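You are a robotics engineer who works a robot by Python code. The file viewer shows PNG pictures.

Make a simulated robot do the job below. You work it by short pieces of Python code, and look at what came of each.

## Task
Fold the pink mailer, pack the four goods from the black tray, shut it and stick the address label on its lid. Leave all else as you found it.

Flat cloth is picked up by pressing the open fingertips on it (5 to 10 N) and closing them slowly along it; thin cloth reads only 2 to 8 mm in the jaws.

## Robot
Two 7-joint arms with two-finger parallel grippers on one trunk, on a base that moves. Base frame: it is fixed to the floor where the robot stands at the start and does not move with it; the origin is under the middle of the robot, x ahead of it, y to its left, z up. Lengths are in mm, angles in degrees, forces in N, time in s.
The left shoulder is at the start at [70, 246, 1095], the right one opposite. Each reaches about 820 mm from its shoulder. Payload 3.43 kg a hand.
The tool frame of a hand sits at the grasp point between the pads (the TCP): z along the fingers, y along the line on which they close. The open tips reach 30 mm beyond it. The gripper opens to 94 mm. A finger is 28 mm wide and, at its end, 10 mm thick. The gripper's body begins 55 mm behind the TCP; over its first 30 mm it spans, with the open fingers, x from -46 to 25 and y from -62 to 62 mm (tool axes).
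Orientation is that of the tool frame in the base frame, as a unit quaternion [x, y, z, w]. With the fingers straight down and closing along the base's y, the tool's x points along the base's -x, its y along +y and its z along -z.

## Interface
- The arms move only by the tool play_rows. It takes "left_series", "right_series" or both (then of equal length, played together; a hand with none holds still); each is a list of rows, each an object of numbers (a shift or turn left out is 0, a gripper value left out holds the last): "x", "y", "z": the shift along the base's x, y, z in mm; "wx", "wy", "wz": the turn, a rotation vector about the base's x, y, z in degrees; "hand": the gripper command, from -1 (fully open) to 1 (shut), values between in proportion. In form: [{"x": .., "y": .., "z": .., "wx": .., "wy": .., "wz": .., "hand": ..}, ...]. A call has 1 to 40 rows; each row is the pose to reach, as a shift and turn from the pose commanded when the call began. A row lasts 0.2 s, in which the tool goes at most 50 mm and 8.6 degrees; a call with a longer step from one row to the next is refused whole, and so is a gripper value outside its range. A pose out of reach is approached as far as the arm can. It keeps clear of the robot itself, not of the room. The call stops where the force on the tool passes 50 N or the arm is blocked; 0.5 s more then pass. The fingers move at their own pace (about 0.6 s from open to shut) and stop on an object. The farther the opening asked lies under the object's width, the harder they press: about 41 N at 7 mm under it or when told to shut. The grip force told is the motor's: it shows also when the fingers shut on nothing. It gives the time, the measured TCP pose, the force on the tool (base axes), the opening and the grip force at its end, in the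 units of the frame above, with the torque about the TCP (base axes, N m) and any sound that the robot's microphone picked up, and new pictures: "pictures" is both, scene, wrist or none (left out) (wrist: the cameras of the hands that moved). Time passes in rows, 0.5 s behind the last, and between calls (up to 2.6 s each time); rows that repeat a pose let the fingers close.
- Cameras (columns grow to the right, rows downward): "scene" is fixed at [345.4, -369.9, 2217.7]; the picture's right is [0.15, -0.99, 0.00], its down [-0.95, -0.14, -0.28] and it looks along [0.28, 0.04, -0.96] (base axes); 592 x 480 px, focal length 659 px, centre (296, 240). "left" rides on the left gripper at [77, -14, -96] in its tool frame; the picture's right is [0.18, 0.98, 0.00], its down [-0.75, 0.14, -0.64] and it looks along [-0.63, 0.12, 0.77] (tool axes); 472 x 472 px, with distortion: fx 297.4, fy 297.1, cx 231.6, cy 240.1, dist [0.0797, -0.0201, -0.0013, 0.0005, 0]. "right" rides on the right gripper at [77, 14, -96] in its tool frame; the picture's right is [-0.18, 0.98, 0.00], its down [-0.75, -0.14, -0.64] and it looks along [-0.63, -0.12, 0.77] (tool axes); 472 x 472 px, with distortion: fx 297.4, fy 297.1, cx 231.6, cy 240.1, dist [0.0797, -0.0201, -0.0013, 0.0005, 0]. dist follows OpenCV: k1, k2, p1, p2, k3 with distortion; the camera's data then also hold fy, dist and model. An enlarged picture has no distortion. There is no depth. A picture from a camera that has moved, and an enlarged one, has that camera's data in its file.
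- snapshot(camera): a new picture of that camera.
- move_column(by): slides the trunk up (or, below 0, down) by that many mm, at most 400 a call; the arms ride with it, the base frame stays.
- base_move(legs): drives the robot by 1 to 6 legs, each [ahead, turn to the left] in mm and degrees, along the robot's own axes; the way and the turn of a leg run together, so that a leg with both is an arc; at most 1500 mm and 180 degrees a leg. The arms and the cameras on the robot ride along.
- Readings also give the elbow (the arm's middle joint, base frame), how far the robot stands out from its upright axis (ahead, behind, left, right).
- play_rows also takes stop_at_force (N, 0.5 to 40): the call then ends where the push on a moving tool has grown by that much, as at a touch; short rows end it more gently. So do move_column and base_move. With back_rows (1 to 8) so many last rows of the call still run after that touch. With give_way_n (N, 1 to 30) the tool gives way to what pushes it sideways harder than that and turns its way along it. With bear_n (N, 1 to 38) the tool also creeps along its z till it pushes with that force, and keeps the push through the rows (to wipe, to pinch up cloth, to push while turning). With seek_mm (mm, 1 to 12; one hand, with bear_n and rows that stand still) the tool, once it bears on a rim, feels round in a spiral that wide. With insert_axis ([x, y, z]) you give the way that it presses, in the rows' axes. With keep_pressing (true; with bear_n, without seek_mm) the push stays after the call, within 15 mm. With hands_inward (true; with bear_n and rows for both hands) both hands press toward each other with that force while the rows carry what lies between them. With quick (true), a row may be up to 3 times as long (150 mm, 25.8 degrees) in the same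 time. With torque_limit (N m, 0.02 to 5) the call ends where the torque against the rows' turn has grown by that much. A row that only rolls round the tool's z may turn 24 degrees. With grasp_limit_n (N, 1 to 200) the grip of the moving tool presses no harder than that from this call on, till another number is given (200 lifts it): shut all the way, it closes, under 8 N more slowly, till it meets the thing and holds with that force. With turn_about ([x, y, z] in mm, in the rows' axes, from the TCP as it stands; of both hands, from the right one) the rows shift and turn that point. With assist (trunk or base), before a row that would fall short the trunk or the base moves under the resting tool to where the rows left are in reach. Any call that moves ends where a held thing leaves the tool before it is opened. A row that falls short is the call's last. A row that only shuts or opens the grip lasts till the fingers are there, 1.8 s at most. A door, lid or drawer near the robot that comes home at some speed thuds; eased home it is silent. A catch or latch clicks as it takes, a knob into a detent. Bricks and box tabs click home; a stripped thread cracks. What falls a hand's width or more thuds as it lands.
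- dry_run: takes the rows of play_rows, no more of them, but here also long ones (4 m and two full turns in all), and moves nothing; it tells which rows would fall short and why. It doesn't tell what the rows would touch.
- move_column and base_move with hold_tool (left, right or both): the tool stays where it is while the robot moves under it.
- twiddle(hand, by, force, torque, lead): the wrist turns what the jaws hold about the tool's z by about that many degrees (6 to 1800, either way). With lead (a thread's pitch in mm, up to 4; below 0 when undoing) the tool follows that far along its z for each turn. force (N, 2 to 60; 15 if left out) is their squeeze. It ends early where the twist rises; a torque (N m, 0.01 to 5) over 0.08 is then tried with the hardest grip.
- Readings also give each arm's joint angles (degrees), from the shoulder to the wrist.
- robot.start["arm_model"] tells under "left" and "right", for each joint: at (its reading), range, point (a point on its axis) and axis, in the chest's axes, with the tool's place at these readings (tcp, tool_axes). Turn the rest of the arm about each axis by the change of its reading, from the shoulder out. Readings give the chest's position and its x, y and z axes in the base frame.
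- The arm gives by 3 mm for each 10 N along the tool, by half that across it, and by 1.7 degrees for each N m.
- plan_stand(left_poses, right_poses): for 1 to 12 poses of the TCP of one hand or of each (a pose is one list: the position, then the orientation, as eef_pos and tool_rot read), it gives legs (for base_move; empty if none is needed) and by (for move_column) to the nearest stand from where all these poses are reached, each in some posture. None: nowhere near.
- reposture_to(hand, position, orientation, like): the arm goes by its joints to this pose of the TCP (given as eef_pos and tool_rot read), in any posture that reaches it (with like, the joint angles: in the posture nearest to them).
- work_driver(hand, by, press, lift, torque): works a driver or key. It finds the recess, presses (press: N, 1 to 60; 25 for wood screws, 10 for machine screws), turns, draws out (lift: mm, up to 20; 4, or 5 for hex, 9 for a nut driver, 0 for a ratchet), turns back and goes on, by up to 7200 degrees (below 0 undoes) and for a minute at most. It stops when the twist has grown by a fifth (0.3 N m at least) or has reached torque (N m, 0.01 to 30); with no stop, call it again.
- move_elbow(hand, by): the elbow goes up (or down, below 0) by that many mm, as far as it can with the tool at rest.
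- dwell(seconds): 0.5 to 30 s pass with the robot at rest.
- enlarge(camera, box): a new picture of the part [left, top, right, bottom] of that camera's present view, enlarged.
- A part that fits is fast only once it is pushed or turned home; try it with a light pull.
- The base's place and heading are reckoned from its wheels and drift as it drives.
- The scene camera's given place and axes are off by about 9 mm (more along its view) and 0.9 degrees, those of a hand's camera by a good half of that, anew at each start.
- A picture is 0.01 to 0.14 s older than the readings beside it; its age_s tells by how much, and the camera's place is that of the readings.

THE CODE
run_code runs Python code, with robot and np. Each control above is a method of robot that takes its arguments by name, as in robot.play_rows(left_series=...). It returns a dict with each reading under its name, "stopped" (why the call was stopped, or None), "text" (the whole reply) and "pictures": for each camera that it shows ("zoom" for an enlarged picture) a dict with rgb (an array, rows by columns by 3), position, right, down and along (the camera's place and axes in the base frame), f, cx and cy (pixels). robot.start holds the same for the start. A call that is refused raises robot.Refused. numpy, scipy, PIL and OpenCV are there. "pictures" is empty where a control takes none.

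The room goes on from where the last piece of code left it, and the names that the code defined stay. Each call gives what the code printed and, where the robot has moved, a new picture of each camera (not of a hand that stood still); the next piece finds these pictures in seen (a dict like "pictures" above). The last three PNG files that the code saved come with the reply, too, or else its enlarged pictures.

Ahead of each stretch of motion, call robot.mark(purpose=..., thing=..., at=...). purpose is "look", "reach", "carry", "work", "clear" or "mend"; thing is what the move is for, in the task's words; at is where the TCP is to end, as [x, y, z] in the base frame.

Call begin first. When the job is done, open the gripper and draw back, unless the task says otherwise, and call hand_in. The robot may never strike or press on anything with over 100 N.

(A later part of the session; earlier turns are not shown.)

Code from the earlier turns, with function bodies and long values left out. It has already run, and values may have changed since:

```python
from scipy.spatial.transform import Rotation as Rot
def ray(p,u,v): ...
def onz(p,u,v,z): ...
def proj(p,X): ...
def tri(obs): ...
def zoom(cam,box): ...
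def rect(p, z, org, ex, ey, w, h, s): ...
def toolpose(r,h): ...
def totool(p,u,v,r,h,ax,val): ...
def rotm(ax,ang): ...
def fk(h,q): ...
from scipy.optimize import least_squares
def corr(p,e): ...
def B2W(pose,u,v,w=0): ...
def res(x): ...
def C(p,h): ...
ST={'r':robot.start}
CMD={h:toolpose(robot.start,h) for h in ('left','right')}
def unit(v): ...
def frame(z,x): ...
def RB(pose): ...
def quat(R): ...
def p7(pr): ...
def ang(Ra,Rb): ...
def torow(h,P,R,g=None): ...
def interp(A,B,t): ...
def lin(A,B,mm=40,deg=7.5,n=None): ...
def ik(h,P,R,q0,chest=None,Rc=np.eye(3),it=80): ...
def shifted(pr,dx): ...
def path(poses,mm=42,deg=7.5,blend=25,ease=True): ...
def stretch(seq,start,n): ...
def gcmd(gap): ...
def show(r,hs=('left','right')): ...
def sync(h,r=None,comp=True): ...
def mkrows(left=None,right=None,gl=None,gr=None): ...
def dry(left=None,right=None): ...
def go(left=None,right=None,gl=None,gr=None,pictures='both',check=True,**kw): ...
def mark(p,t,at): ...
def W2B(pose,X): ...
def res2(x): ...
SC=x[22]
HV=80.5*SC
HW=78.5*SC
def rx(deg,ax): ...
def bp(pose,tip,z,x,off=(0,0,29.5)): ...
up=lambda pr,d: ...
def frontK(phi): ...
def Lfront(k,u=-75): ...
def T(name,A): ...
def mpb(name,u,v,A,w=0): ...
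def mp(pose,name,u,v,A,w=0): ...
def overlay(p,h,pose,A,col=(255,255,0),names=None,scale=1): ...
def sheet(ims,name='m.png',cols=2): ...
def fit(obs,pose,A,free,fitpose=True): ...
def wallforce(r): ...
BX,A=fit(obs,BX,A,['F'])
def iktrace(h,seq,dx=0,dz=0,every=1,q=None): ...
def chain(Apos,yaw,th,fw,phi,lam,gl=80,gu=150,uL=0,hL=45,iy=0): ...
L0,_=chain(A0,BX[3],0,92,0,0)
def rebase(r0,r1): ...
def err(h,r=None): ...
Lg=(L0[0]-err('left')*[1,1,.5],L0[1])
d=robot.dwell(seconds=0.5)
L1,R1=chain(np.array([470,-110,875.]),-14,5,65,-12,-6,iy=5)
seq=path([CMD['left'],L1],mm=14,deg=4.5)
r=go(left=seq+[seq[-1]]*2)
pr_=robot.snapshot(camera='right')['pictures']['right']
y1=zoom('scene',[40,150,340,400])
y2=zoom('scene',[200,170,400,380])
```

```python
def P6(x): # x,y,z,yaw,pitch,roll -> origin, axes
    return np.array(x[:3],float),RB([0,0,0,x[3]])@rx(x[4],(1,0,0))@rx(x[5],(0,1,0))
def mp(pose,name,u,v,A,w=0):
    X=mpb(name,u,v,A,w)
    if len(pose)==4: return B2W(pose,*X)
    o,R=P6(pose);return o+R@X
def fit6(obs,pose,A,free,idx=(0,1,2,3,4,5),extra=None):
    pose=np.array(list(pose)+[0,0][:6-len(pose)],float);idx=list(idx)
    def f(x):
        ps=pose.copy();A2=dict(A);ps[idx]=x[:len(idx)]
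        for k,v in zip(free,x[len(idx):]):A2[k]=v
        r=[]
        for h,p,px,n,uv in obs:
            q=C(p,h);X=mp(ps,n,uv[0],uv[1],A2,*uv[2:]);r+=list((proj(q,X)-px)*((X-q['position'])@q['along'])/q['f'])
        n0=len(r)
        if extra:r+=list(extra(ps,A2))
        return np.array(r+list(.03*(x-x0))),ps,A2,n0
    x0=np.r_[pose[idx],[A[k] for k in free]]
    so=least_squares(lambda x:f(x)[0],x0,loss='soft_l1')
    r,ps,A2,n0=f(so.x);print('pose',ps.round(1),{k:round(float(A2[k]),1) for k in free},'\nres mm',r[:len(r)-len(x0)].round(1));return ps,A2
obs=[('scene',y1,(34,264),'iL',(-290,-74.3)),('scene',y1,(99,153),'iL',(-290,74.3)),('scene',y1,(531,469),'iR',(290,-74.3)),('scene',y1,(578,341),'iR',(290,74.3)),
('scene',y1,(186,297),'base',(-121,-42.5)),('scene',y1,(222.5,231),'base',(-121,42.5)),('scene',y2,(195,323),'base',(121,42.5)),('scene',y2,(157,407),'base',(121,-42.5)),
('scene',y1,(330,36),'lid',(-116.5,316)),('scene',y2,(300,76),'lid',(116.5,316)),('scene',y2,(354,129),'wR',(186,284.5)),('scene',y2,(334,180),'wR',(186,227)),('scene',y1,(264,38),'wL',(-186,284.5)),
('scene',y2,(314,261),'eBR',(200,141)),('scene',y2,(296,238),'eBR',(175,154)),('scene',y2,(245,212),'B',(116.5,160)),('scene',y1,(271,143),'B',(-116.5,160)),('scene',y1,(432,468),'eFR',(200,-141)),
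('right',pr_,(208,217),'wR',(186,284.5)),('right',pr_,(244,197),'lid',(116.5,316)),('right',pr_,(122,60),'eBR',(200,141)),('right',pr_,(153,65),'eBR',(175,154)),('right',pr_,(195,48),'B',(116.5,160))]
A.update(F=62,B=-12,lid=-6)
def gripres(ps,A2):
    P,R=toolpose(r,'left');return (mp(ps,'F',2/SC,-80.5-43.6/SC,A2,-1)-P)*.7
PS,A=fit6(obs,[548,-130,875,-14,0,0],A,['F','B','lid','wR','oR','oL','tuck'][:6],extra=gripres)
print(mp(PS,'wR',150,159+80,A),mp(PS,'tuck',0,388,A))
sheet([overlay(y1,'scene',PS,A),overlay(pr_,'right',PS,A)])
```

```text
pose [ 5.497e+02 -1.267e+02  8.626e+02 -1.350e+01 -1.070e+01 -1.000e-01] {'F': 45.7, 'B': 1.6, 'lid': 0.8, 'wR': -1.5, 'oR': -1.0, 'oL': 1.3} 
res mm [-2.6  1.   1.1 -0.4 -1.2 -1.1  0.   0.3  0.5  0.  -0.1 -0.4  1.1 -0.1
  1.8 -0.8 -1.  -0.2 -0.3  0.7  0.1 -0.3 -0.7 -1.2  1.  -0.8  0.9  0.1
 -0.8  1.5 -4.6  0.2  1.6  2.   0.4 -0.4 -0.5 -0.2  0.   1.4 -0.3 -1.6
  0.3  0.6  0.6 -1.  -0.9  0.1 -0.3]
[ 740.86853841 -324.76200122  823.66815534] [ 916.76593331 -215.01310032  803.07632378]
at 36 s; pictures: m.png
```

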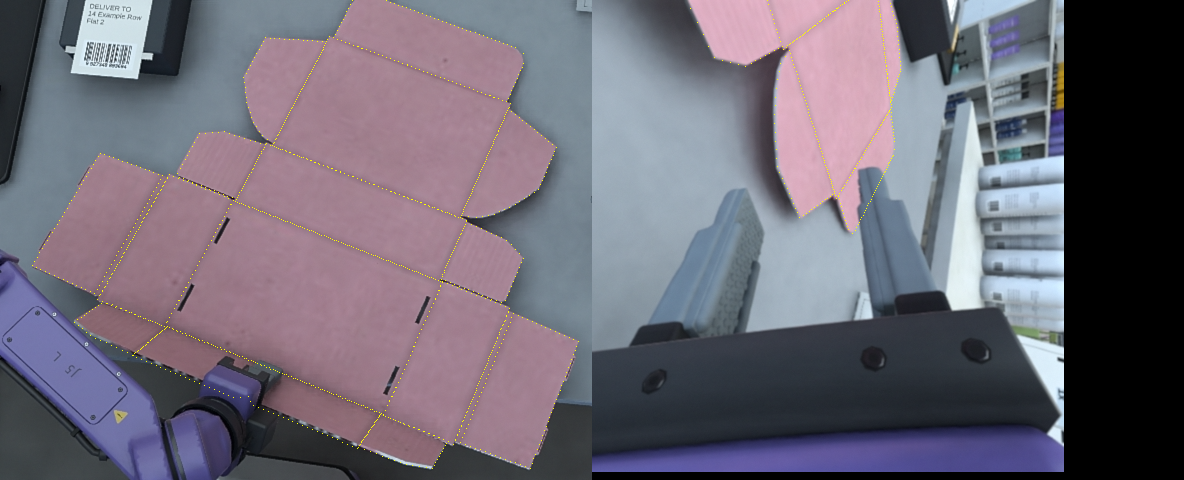

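```python
def chain(Apos,yaw,th,fw,phi,lam,gl=80,gu=150,uL=2,hL=43.6,iy=0):
    Rb=RB([0,0,0,yaw]);R1=Rb@rx(th,(1,0,0))
    Rf=R1@rx(-(fw-90),(1,0,0))
    L=(Apos+Rf@[uL,0,hL],Rf@frame((0,0,-1),(-1,0,0)))
    Bp=Apos+R1@[0,2*HV,0];R2=R1@rx(phi,(1,0,0));Cp=Bp+R2@[0,HW,0];R3=R2@rx(lam,(1,0,0))
    Rr=(Cp+R3@[gu,gl,0],R3@frame((-np.cos(np.radians(iy)),np.sin(np.radians(iy)),0),(0,-1,0)))
    return L,Rr
L2,R2=chain(np.array([485,-95,1035.]),-12,-32,50,2,1,iy=5)
print(L2[0],R2[0])
Rpre=(R2[0]-R2[1][:,2]*85,R2[1])
# later poses
st=[(np.array([485,-95,1035.]),-12,-32,50,2,1),(np.array([485,-92,920.]),-11,-16,70,22,4),(np.array([485,-90,802.]),-10,0,92,40,0),(np.array([485,-90,802.]),-10,0,135,40,0),(np.array([485,-90,802.]),-10,0,85,70,0),(np.array([485,-90,802.]),-10,0,80,135,-25)]
ch=[chain(*s,iy=5) for s in st]
print(robot.dry_run(left_series=[torow('left',*c[0]) for c in ch],right_series=[torow('right',*c) for c in [Rpre]+[c[1] for c in ch[1:]]])['text'])
iktrace('left',path([CMD['left']]+[c[0] for c in ch],blend=0),every=6);iktrace('right',path([CMD['right'],Rpre]+[c[1] for c in ch],blend=0),every=6)
```

```text
[ 478.64882862  -95.69469804 1078.1756878 ] [ 719.37877495 -298.16983576  873.46929476]
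every row is in reach
left 0 [ 452. -103.  936.] [  99.    0.   88.  122.  -73. -112.   55.] 0.0
left 6 [481. -94. 975.] [  98.    5.   96.  108.  -47. -115.   40.] 0.0
left 12 [500. -95. 839.] [  78.    1.   89.   85.  -42. -115.   23.] 0.0
left 18 [500. -95. 838.] [  79.    1.   88.   85.  -42. -113.   22.] 0.0
left 23 [477. -91. 845.] [  85.    5.   83.  112.  -75. -104.   41.] 0.0
right 0 [ 681. -443.  923.] [102.  73.  55.  64.  24. -99.  28.] 0.0
right 6 [ 724. -298.  876.] [ 85.  61.  58.  71.  47. -82.  11.] 0.0
right 12 [ 751. -294.  900.] [ 81.  57.  66.  64.  48. -87. -26.] 0.0
right 18 [ 683. -277.  939.] [ 83.  72.  71.  86.  39. -80. -71.] 0.0
right 24 [ 545. -253.  933.] [  79.   93.   70.  114.   30.  -75. -121.] 0.0
right 25 [ 534. -251.  932.] [  78.   94.   69.  116.   29.  -75. -125.] 0.0
at 36 s; pictures: scene
```

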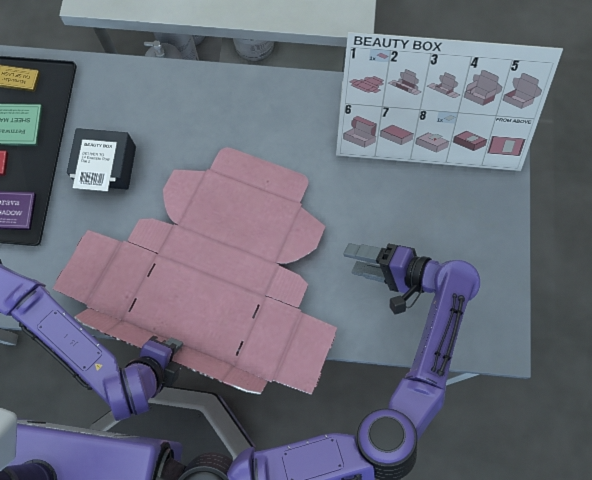

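```python
L2,R2=chain(np.array([487,-95,1052.]),-12,-34.5,50,2,1,gl=76,iy=5)
Rpre=(R2[0]-R2[1][:,2]*90+[0,0,5],R2[1]);print(R2[0])
pl=path([CMD['left'],L2],mm=20,deg=4.5);pr=path([CMD['right'],Rpre],mm=20,deg=5)
mark('carry','pink mailer',L2[0])
r=go(pl+[pl[-1]],pr+[pr[-1]])
pr_=r['pictures']['right']
y1=zoom('scene',[40,150,340,400]);y2=zoom('scene',[200,170,400,380])
o,Rr_=P6([0,0,0,-12,-34.5,0]);PS=np.r_[np.array([488,-95,1052.])+Rr_@[0,HV,1],-12,-34.5,0];A.update(F=50,B=2,lid=1,wR=0,oR=0,oL=0)
sheet([overlay(y1,'scene',PS,A),overlay(y2,'scene',PS,A),overlay(pr_,'right',PS,A),pr_['rgb']])
```

```text
[ 710.89808246 -295.9420958   880.87043569]
t 38.7 stopped: None
  left P [ 484.2  -96.8 1095.4] err [ 1.7 -0.7  0. ] 0.5 F [-0.8, -0.6, -1.0] M [0.01, 0.07, 0.0] gap 7.2 41.6 q [113.7, 3.8, 102.4, 98.2, -27.5, -122.4, 38.7]
  right P [ 685.5 -385.1  886. ] err [-0.2 -2.9 -4. ] 1.1 F [-0.4, -0.6, -0.5] M [0.0, 0.02, 0.02] gap 50.5 0.1 q [88.2, 69.0, 55.4, 67.2, 46.8, -96.3, 27.0]
  extra {"left joints allow a turn about the tool's z of": [240.0, -190.0], "right joints allow a turn about the tool's z of": [150.0, -200.0]}
at 39 s; pictures: scene, right, left, m.png
```

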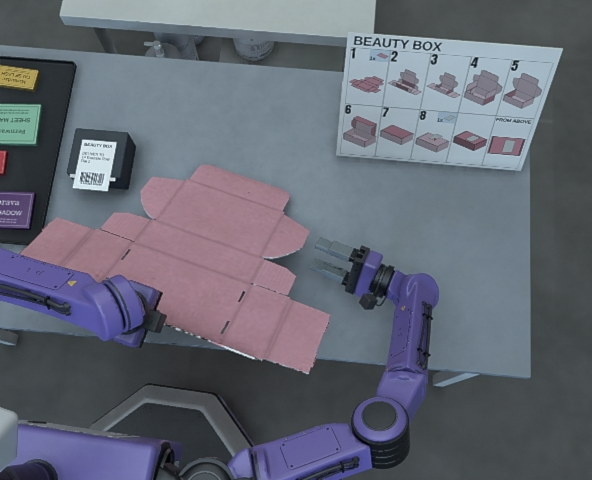

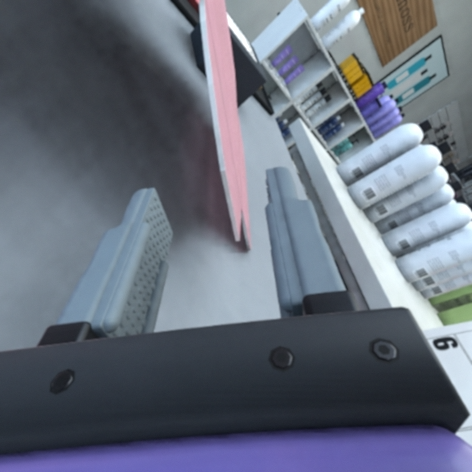

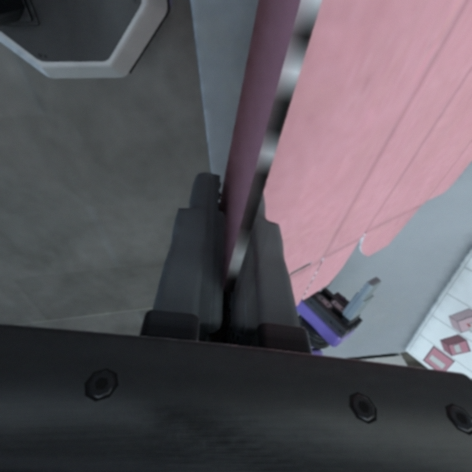

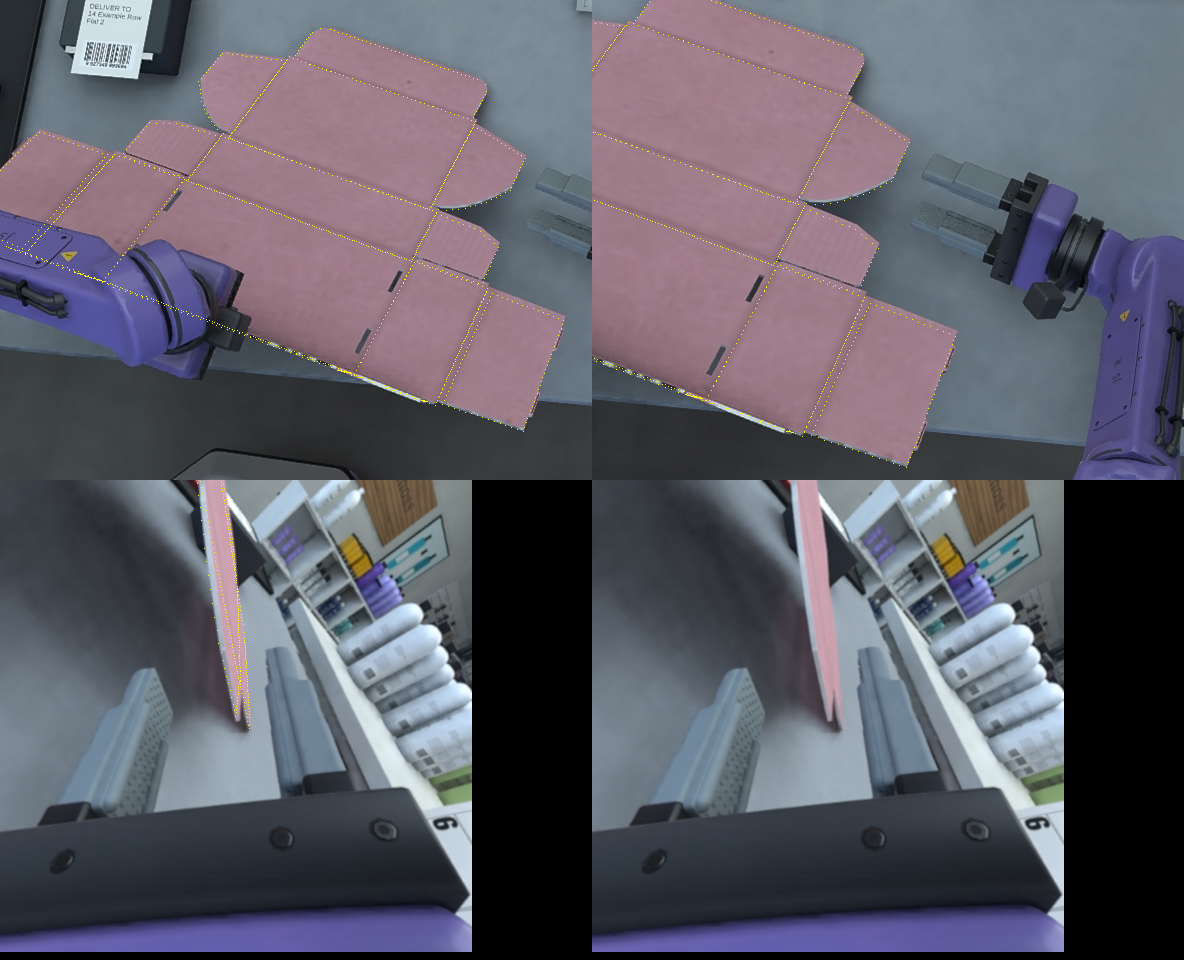

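```python
def errR(h,r=None):
    r=r or ST['r'];return toolpose(r,h)[1]@CMD[h][1].T
def comp(h,pr,k=1.):
    "command that should land on pr, given the present tracking error"
    return pr[0]-k*err(h),Rot.from_rotvec(-k*Rot.from_matrix(errR(h)).as_rotvec()).as_matrix()@pr[1]
print(np.degrees(Rot.from_matrix(errR('right')).as_rotvec()).round(2))
_,R2=chain(np.array([488,-95,1052.]),-12,-34.5,50,2,1,gl=76,gu=153,iy=5)
Rg=comp('right',R2)
seq=path([CMD['right'],Rg],mm=25)
mark('reach','lid wing of the pink mailer',R2[0])
r=go(right=seq+[Rg]*3,gr=[gcmd(50)]*(len(seq)-1)+[gcmd(30),1,1])
print('rel',np.array(r['right_eef_pos'])-R2[0],ang(toolpose(r,'right')[1],R2[1]))
y2=zoom('scene',[200,170,400,380]);y3=zoom('scene',[230,185,330,285])
sheet([overlay(y2,'scene',PS,A),overlay(y3,'scene',PS,A)])
```

```text
[-0.77 -0.08  0.75]
t 40.9 stopped: None
  left P [ 484.4  -96.8 1094.9] err [ 1.9 -0.7 -0.5] 0.4 F [0.5, -0.6, -1.1] M [0.11, 0.06, -0.01] gap 7.1 41.0 q [113.7, 3.8, 102.4, 98.2, -27.5, -122.5, 38.8]
  right P [ 712.9 -298.1  879.6] err [ 1.4 -2.1 -5.2] 0.6 F [0.5, 0.3, 1.0] M [-0.02, -0.01, -0.08] gap 6.4 41.1 q [88.7, 63.8, 55.3, 75.7, 45.7, -80.0, 17.4]
  extra {'left_mean force': [0.38, -0.72, -1.53], 'right_mean force': [-0.06, 0.63, 0.93], "right joints allow a turn about the tool's z of": [160.0, -200.0]}
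rel [ 1.62565261  0.7765386  -1.27043569] 0.43765453684025923
at 41 s; pictures: scene, right, m.png
```

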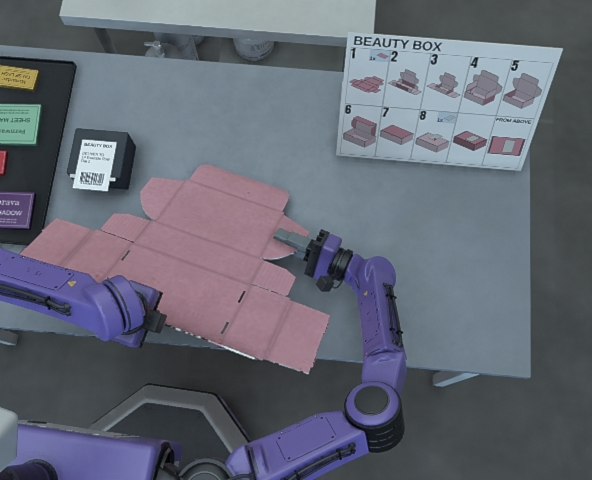

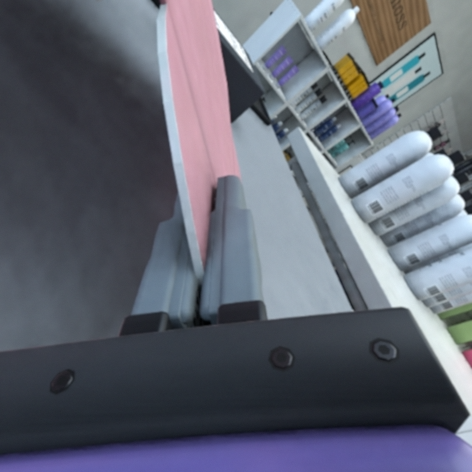

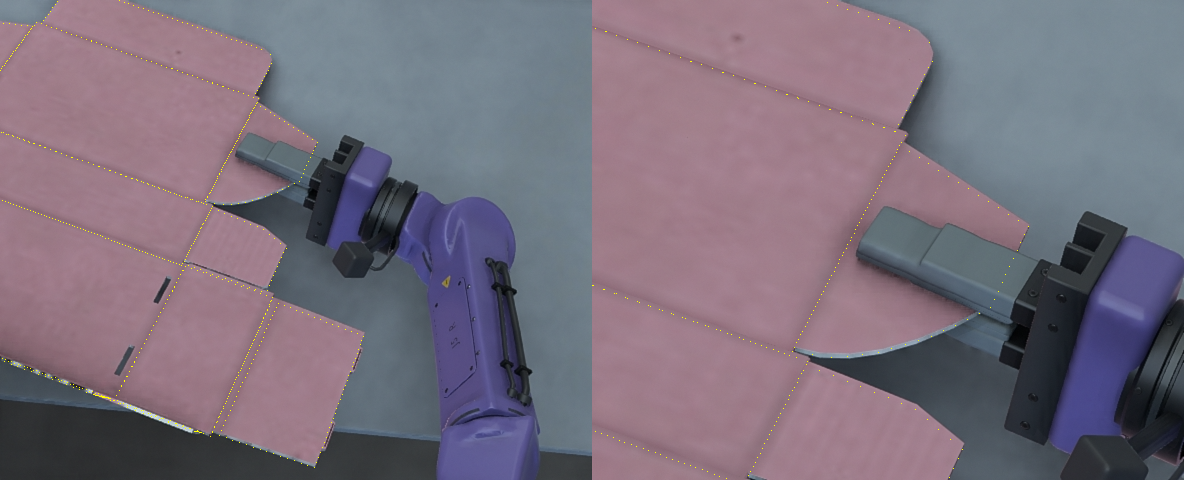

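```python
def smooth(t): return t*t*(3-2*t)
S_now=(488,-95,1052.,-12,-34.5,50,2,1)
def chn(s): return chain(np.array(s[:3],float),*s[3:],gl=76,gu=153,iy=5)
def rel(M,X): return M[1].T@(X[0]-M[0]),M[1].T@X[1]
def app(M,G): return M[0]+M[1]@G[0],M[1]@G[1]
m=chn(S_now);GL=rel(m[0],toolpose(r,'left'));GR=rel(m[1],toolpose(r,'right'));print(GL[0],GR[0],ang(GL[1],np.eye(3)),ang(GR[1],np.eye(3)))
def both(states):
    eL,eR=err('left'),err('right');QL,QR=errR('left').T,errR('right').T;L=[];R_=[]
    for s in states:
        m=chn(s);a_=app(m[0],GL);b_=app(m[1],GR);L.append((a_[0]-eL,QL@a_[1]));R_.append((b_[0]-eR,QR@b_[1]))
    return L,R_
S_A=(497,-92,802.5,-10,0,85,45,0)
sts=[]
for t in np.linspace(0,1,23)[1:]:
    e=smooth(t);s=np.array(S_now)+(np.array(S_A)-np.array(S_now))*e
    s[6]=2+43*smooth(min(1,t*1.15))**0.75;s[7]=1-e+7*np.sin(np.pi*min(1,t*1.6))
    sts.append(s)
L,R_=both(sts)
print([round(p[0][2]) for p in R_]);print([round(ang(a_[1],b_[1]),1) for a_,b_ in zip([CMD['right']]+R_,R_)])
mark('work','back wall of the pink mailer',R_[-1][0])
r=go(L+[L[-1]]*2,R_+[R_[-1]]*2)
def setmodel(s):
    o,Rr_=P6([0,0,0,s[3],s[4],0]);A.update(F=s[5],B=s[6],lid=s[7]);return np.r_[np.array(s[:3])+Rr_@[0,HV,1],s[3],s[4],0]
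PS=setmodel(S_A);y1=zoom('scene',[40,150,340,400]);y2=zoom('scene',[200,170,400,380])
sheet([overlay(y1,'scene',PS,A),overlay(y2,'scene',PS,A),overlay(r['pictures']['left'],'left',PS,A),overlay(r['pictures']['right'],'right',PS,A)])
```

```text
[-0.50914777  0.97918104  0.59586785] [-1.77912783 -0.33674295  1.25740758] 0.37902109797217504 0.43765453684025885
[889, 894, 899, 905, 910, 915, 920, 923, 927, 929, 930, 930, 930, 929, 929, 928, 926, 924, 922, 919, 918, 917]
[np.float64(2.9), np.float64(4.1), np.float64(4.7), np.float64(5.1), np.float64(5.3), np.float64(5.3), np.float64(5.2), np.float64(5.0), np.float64(4.7), np.float64(4.4), np.float64(4.0), np.float64(3.6), np.float64(3.2), np.float64(3.2), np.float64(4.0), np.float64(3.5), np.float64(2.9), np.float64(2.3), np.float64(1.5), np.float64(0.9), np.float64(0.6), np.float64(0.2)]
t 45.8 stopped: None
  left P [490.6 -92.  846.7] err [-1.3  1.3  0.8] 0.5 F [-7.1, 5.2, 1.9] M [0.27, 0.23, -0.09] gap 7.2 41.2 q [82.1, 5.3, 86.0, 107.0, -69.8, -106.5, 35.8]
  right P [ 735.7 -290.6  913.7] err [ 1.9 -4.4 -3.6] 1.1 F [6.3, -4.3, 1.1] M [-0.23, -0.11, 0.0] gap 6.4 41.1 q [80.4, 60.7, 70.1, 69.2, 45.0, -86.0, -51.3]
  extra {'left_mean force': [-6.27, 4.6, 1.64], 'right_mean force': [6.34, -4.14, 2.08], "left joints allow a turn about the tool's z of": [220.0, -160.0], "right joints allow a turn about the tool's z of": [230.0, -130.0]}
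at 46 s; pictures: scene, right, left, m.png
```

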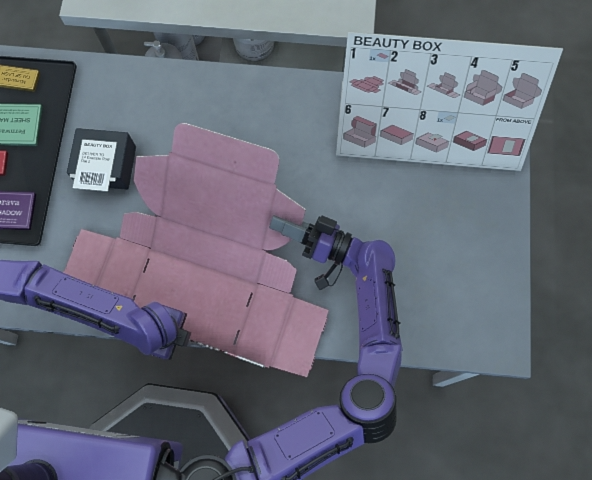

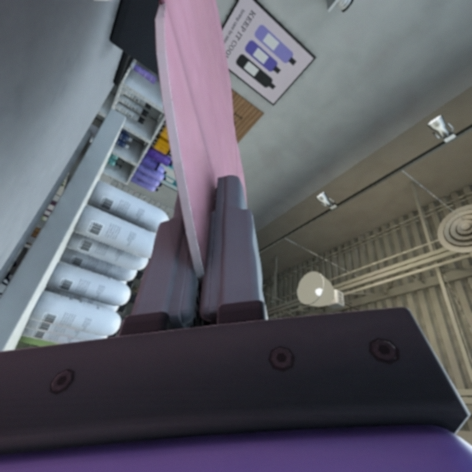

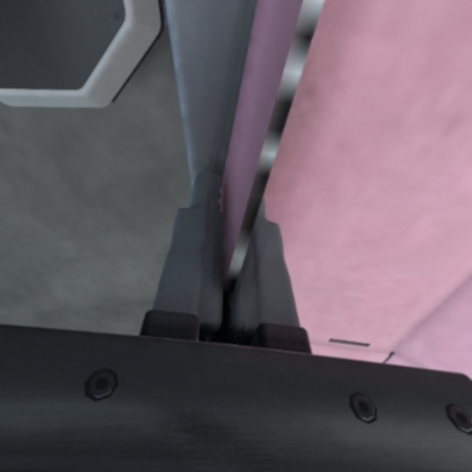

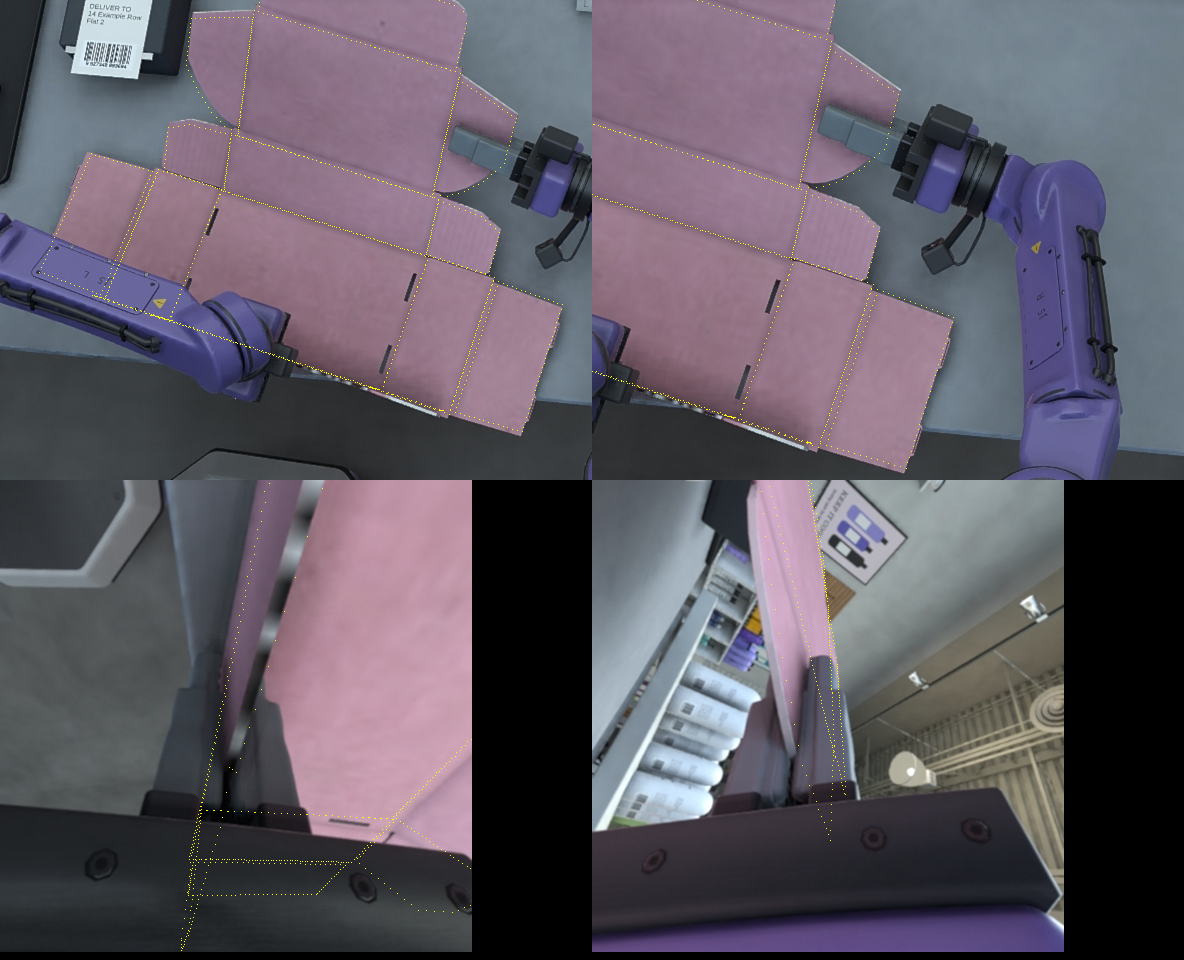

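```python
EL0,ER0=np.array([1.9,-.7,-.5]),np.array([1.4,-2.1,-5.2])
def both(states,eL=EL0,eR=ER0):
    L=[];R_=[]
    for s in states:
        m=chn(s);a_=app(m[0],GL);b_=app(m[1],GR);L.append((a_[0]-eL,QL@a_[1]));R_.append((b_[0]-eR,QR@b_[1]))
    return L,R_
m=chn(S_A);QL=CMD['left'][1]@app(m[0],GL)[1].T;QR=CMD['right'][1]@app(m[1],GR)[1].T
L,R_=both([S_A]);print(L[0][0]-CMD['left'][0],R_[0][0]-CMD['right'][0])
S_B=(497,-92,802.5,-10,0,124,58,0)
sts=[np.array(S_A)+(np.array(S_B)-np.array(S_A))*smooth(t) for t in np.linspace(0,1,10)[1:]]
L,R_=both(sts)
mark('work','front wall of the pink mailer',L[-1][0])
r=go(L+[L[-1]]*2,R_+[R_[-1]]*2)
PS=setmodel(S_B);y1=zoom('scene',[40,150,340,400]);y2=zoom('scene',[200,170,400,380])
sheet([overlay(y1,'scene',PS,A),overlay(y2,'scene',PS,A)])
```

```text
[ 0.00337975 -0.01254173  0.00072575] [ 0.01038958  0.02638612 -0.03935893]
t 48.1 stopped: None
  left P [520.5 -97.9 838.7] err [1.4 0.2 0.6] 0.3 F [-3.2, 3.6, 3.1] M [-0.11, 0.01, -0.16] gap 7.2 40.9 q [77.6, -3.9, 88.3, 70.2, -27.6, -123.7, 19.1]
  right P [ 708.6 -284.8  934.6] err [ 1.8 -3.4 -4.6] 1.3 F [2.1, -1.9, 0.3] M [-0.3, -0.05, 0.05] gap 6.4 41.1 q [81.8, 67.8, 72.1, 79.7, 40.6, -81.8, -64.5]
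  extra {'left_mean force': [-3.6, 3.88, 4.78], 'right_mean force': [3.5, -1.71, -0.49], "left joints allow a turn about the tool's z of": [220.0, -190.0], "right joints allow a turn about the tool's z of": [240.0, -110.0]}
at 48 s; pictures: scene, right, left, m.png
```

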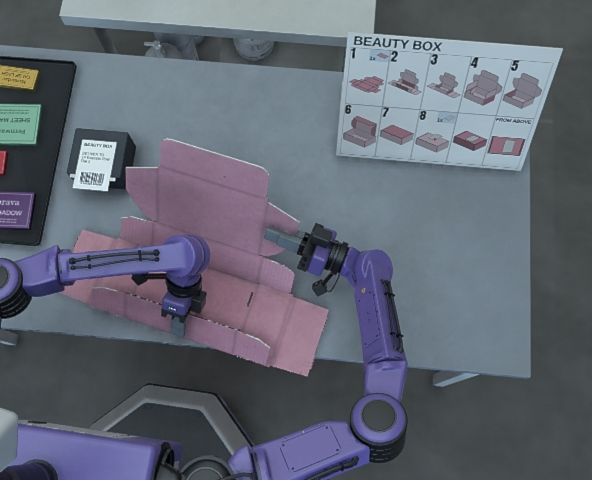

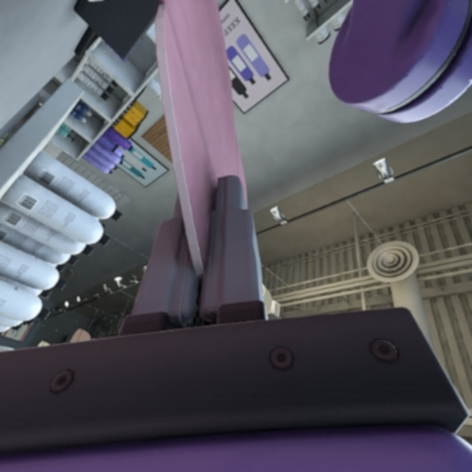

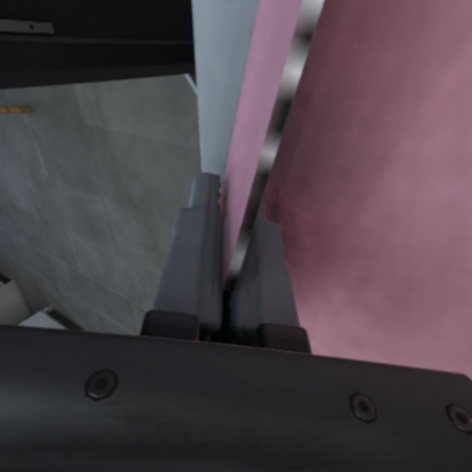

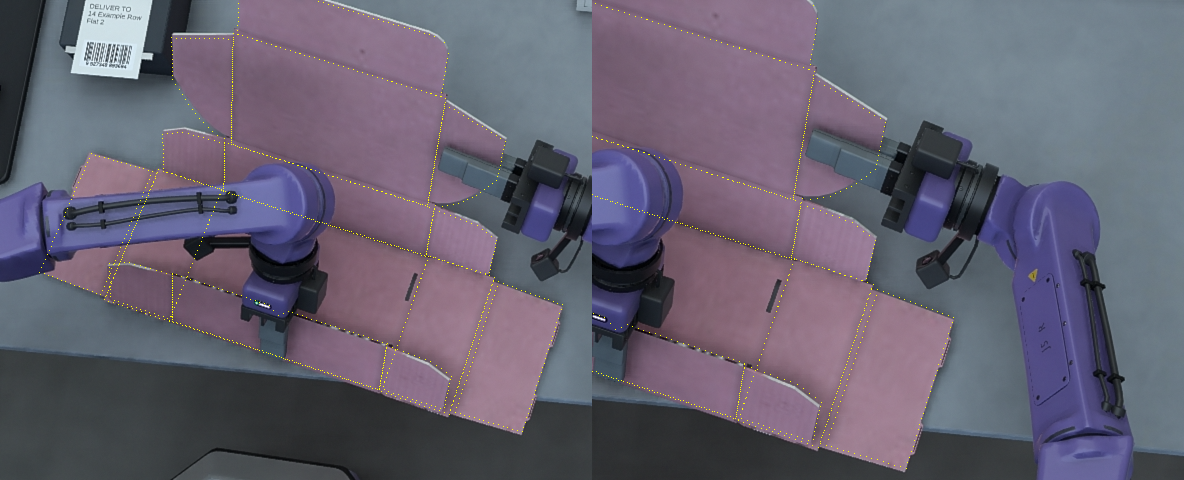

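```python
S_C=(500,-98,802.5,-3,0,82,136,-26)
sts=[]
for t in np.linspace(0,1,21)[1:]:
    s=np.array(S_B)+(np.array(S_C)-np.array(S_B))*smooth(t)
    s[5]=124+(82-124)*smooth(min(1,t*2));s[7]=-26*smooth(np.clip((s[6]-85)/51,0,1))
    sts.append(s)
L,R_=both(sts)
print([round(ang(a_[1],b_[1]),1) for a_,b_ in zip([CMD['left']]+L,L)])
mark('work','back wall of the pink mailer',R_[-1][0])
r=go(L+[L[-1]]*2,R_+[R_[-1]]*2)
PS=setmodel(S_C);y1=zoom('scene',[60,190,360,400]);y2=zoom('scene',[200,220,360,380])
sheet([overlay(y1,'scene',PS,A),overlay(y2,'scene',PS,A),overlay(r['pictures']['left'],'left',PS,A),overlay(r['pictures']['right'],'right',PS,A)])
```

```text
[np.float64(1.2), np.float64(3.2), np.float64(4.7), np.float64(5.7), np.float64(6.2), np.float64(6.2), np.float64(5.7), np.float64(4.7), np.float64(3.2), np.float64(1.3), np.float64(0.5), np.float64(0.5), np.float64(0.5), np.float64(0.5), np.float64(0.4), np.float64(0.4), np.float64(0.3), np.float64(0.2), np.float64(0.1), np.float64(0.1)]
t 52.6 stopped: None
  left P [492.2 -99.3 847. ] err [-0.8  0.2  1.3] 0.6 F [-5.7, 1.9, 1.2] M [-0.03, 0.23, -0.4] gap 7.2 41.7 q [85.1, 3.4, 83.9, 106.7, -71.3, -104.6, 43.7]
  right P [ 569.1 -255.1  932.4] err [ 1.9 -3.5 -2.3] 2.4 F [3.6, -2.9, 6.5] M [-0.23, -0.61, -0.31] gap 6.6 40.9 q [79.5, 85.3, 71.7, 106.0, 31.4, -83.1, -119.5]
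  extra {'left_mean force': [-5.6, 2.38, 0.66], 'right_mean force': [3.54, -3.12, 5.71], "left joints allow a turn about the tool's z of": [230.0, -150.0], "right joints allow a turn about the tool's z of": [290.0, -50.0]}
at 53 s; pictures: scene, right, left, m.png
```

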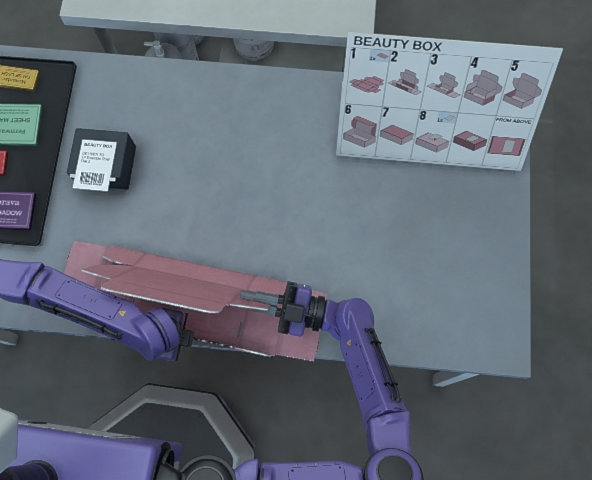

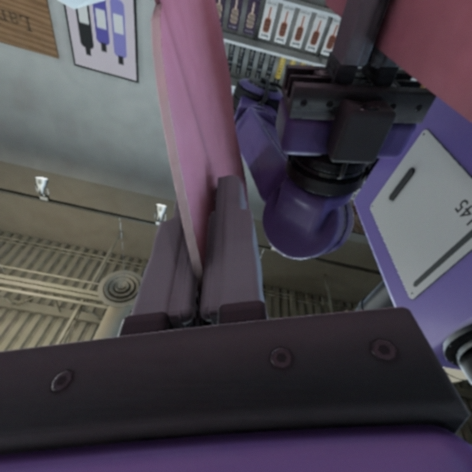

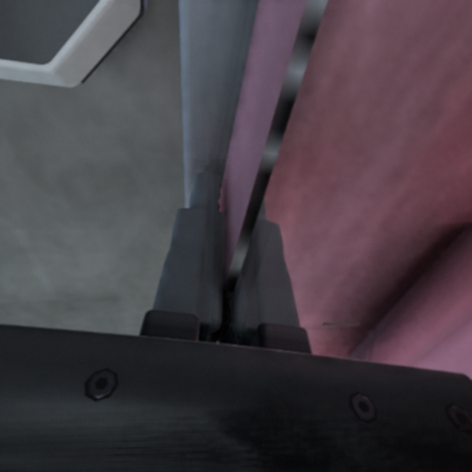

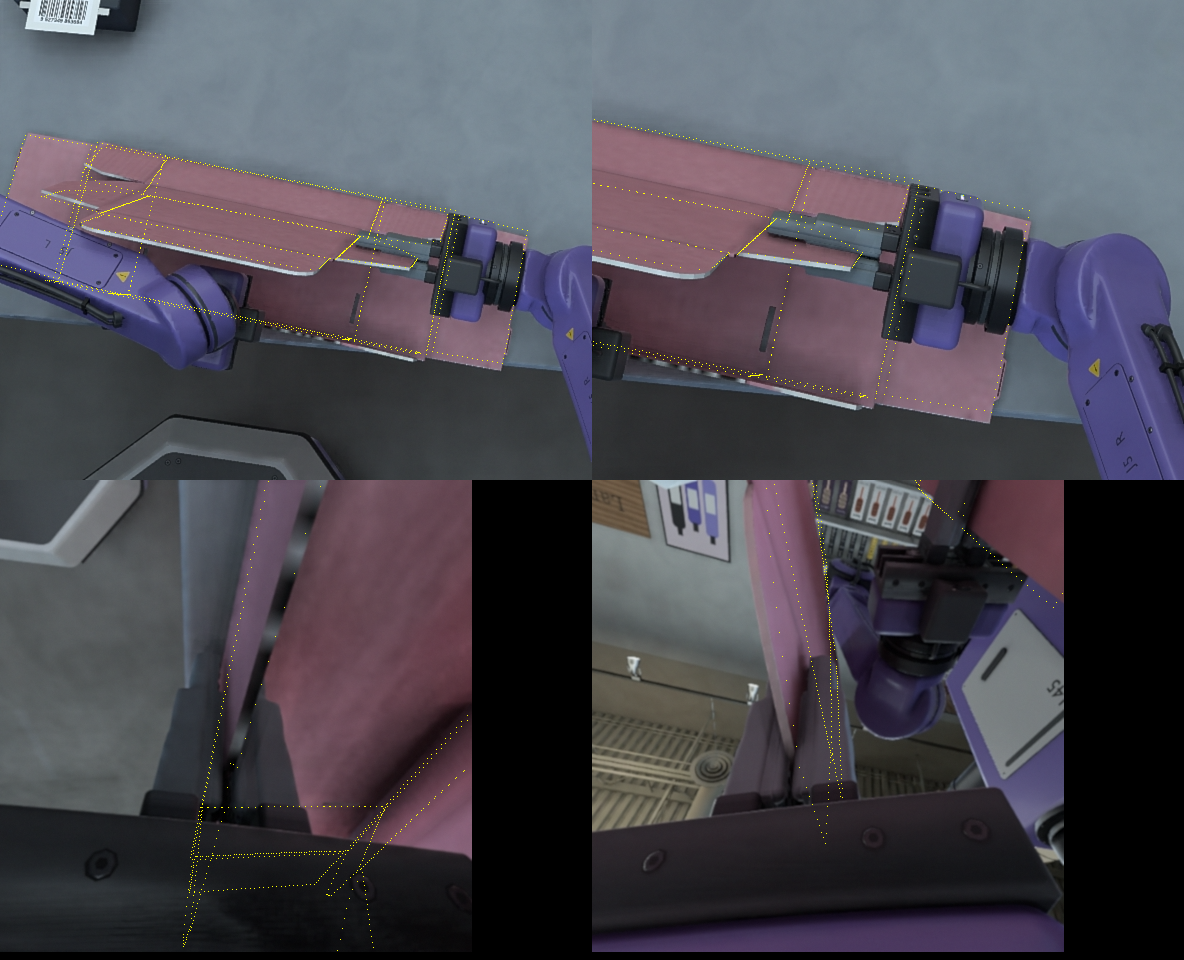

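```python
S_D=(500,-98,802.5,-3,0,90,87,0)
sts=[]
for t in np.linspace(0,1,11)[1:]:
    s=np.array(S_C)+(np.array(S_D)-np.array(S_C))*smooth(t);sts.append(s)
L,R_=both(sts)
mark('work','back wall of the pink mailer',R_[-1][0])
r=go(L+[L[-1]]*2,R_+[R_[-1]]*2,gr=[1]*10+[gcmd(60)]*2)
PS=setmodel(S_D);y1=zoom('scene',[60,170,360,400]);y2=zoom('scene',[200,200,360,360])
sheet([y1['rgb'],y2['rgb'],overlay(r['pictures']['left'],'left',PS,A),overlay(r['pictures']['right'],'right',PS,A)])
```

```text
t 55.5 stopped: None
  left P [ 502.4 -100.4  846.2] err [ 3.5 -0.5  0.2] 0.4 F [-0.7, -0.7, 0.0] M [0.07, -0.07, -0.08] gap 7.1 40.6 q [83.2, 3.7, 86.5, 101.3, -64.2, -105.7, 38.4]
  right P [ 657.7 -258.1  957.2] err [ 0.2 -1.8 -5.5] 0.7 F [-0.4, 0.5, -0.2] M [-0.01, 0.0, 0.01] gap 59.4 0.0 q [84.4, 72.4, 72.5, 89.7, 37.2, -85.7, -88.6]
  extra {'left_mean force': [-0.33, -0.14, -0.19], 'right_mean force': [0.1, 0.08, -0.36], "left joints allow a turn about the tool's z of": [230.0, -170.0], "right joints allow a turn about the tool's z of": [270.0, -90.0]}
at 56 s; pictures: scene, right, left, m.png
```

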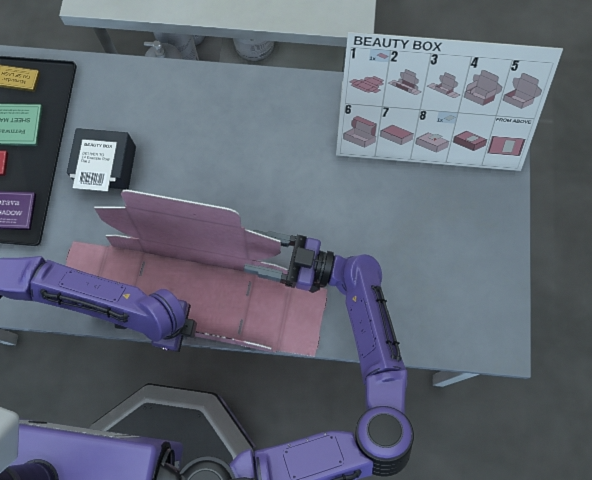

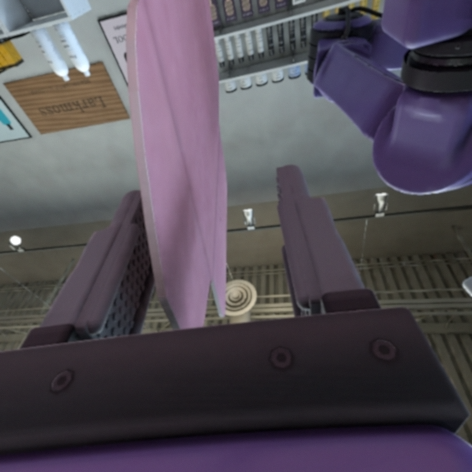

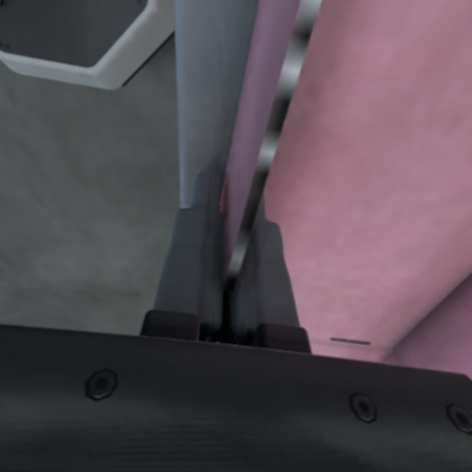

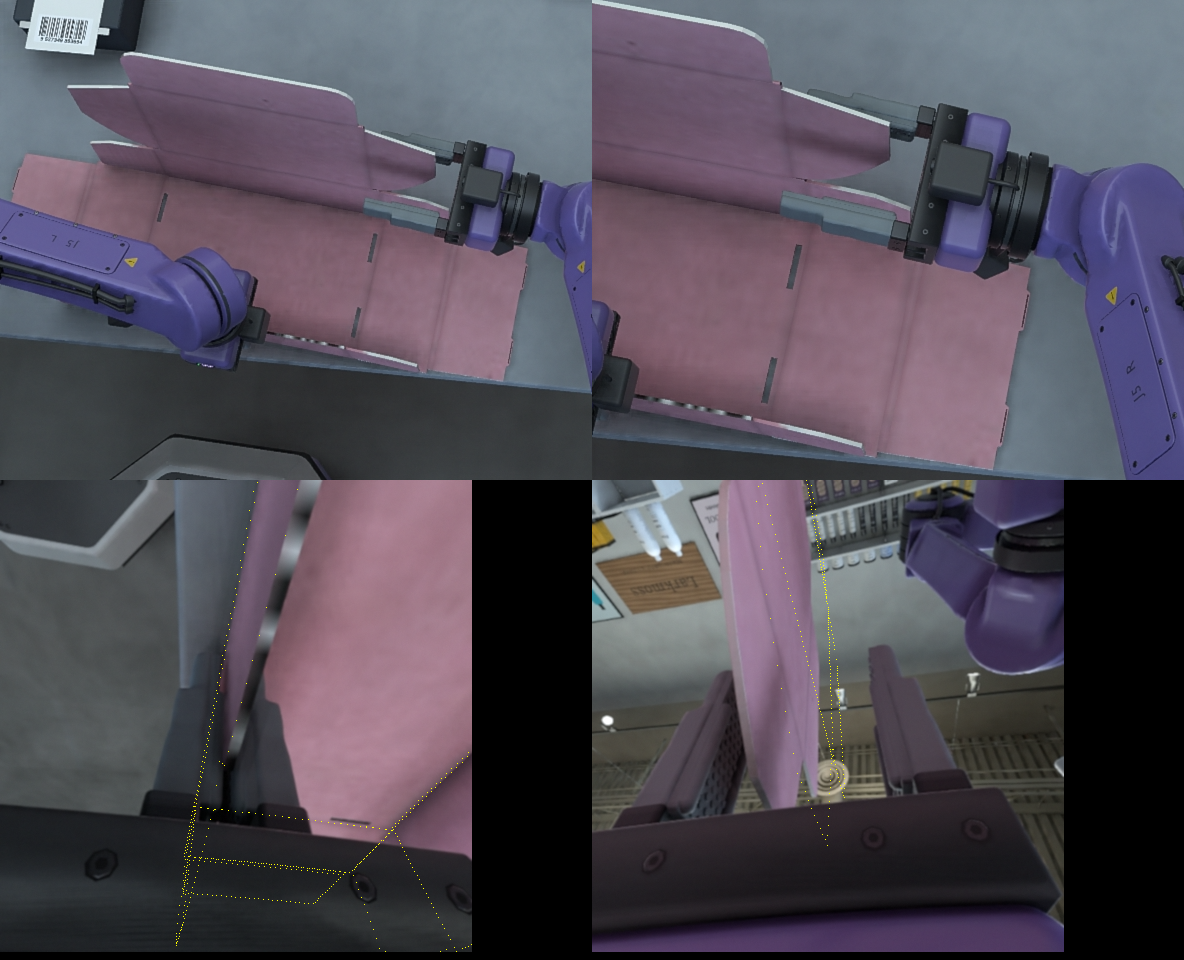

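```python
obs=[('scene',y1,(24,154),'iL',(-290,74.3)),('scene',y2,(401,469),'iR',(290,-74.3)),('scene',y2,(438,267),'iR',(290,74.3)),
('scene',y1,(162,207),'base',(-121,42.5)),('scene',y2,(202,267),'base',(121,42.5)),('scene',y2,(177,380),'base',(121,-42.5)),
('scene',y1,(68,88),'wL',(-186,284.5)),('scene',y2,(297,126),'wR',(186,284.5)),('scene',y2,(189,88),'lid',(116.5,316)),('scene',y1,(91,143),'eBL',(-200,141)),('scene',y1,(112,143),'eBL',(-175,154)),('scene',y2,(221,182),'B',(124.5,159)),
('scene',y2,(270,444),'eFR',(200,-141)),('scene',y1,(79,108),'wL',(-186,227))]
BX,A=fit(obs,[579,-102,802.5,-3],A,['F','B','lid'])
print(W2B(BX,r['left_eef_pos']))
sheet([overlay(y1,'scene',BX,A),overlay(y2,'scene',BX,A),overlay(r['pictures']['left'],'left',BX,A),overlay(r['pictures']['right'],'right',BX,A)])
```

```text
pose [ 580.8 -102.5  802.5   -2.9] {'F': np.float64(88.5), 'B': np.float64(83.1), 'lid': np.float64(-0.4)} res mm [ 2.  -0.4 -0.5 -0.  -0.3  0.4  0.3  0.7  0.4 -0.3  0.5  0.2 -0.5 -0.3
  0.5  0.5  0.  -0.5 -1.  -0.  -2.9 -0.6 -5.7 -0.7  0.5  0.1  3.4  4.2]
[  1.9084058  -78.35544463  43.7       ]
at 56 s; pictures: m.png
```

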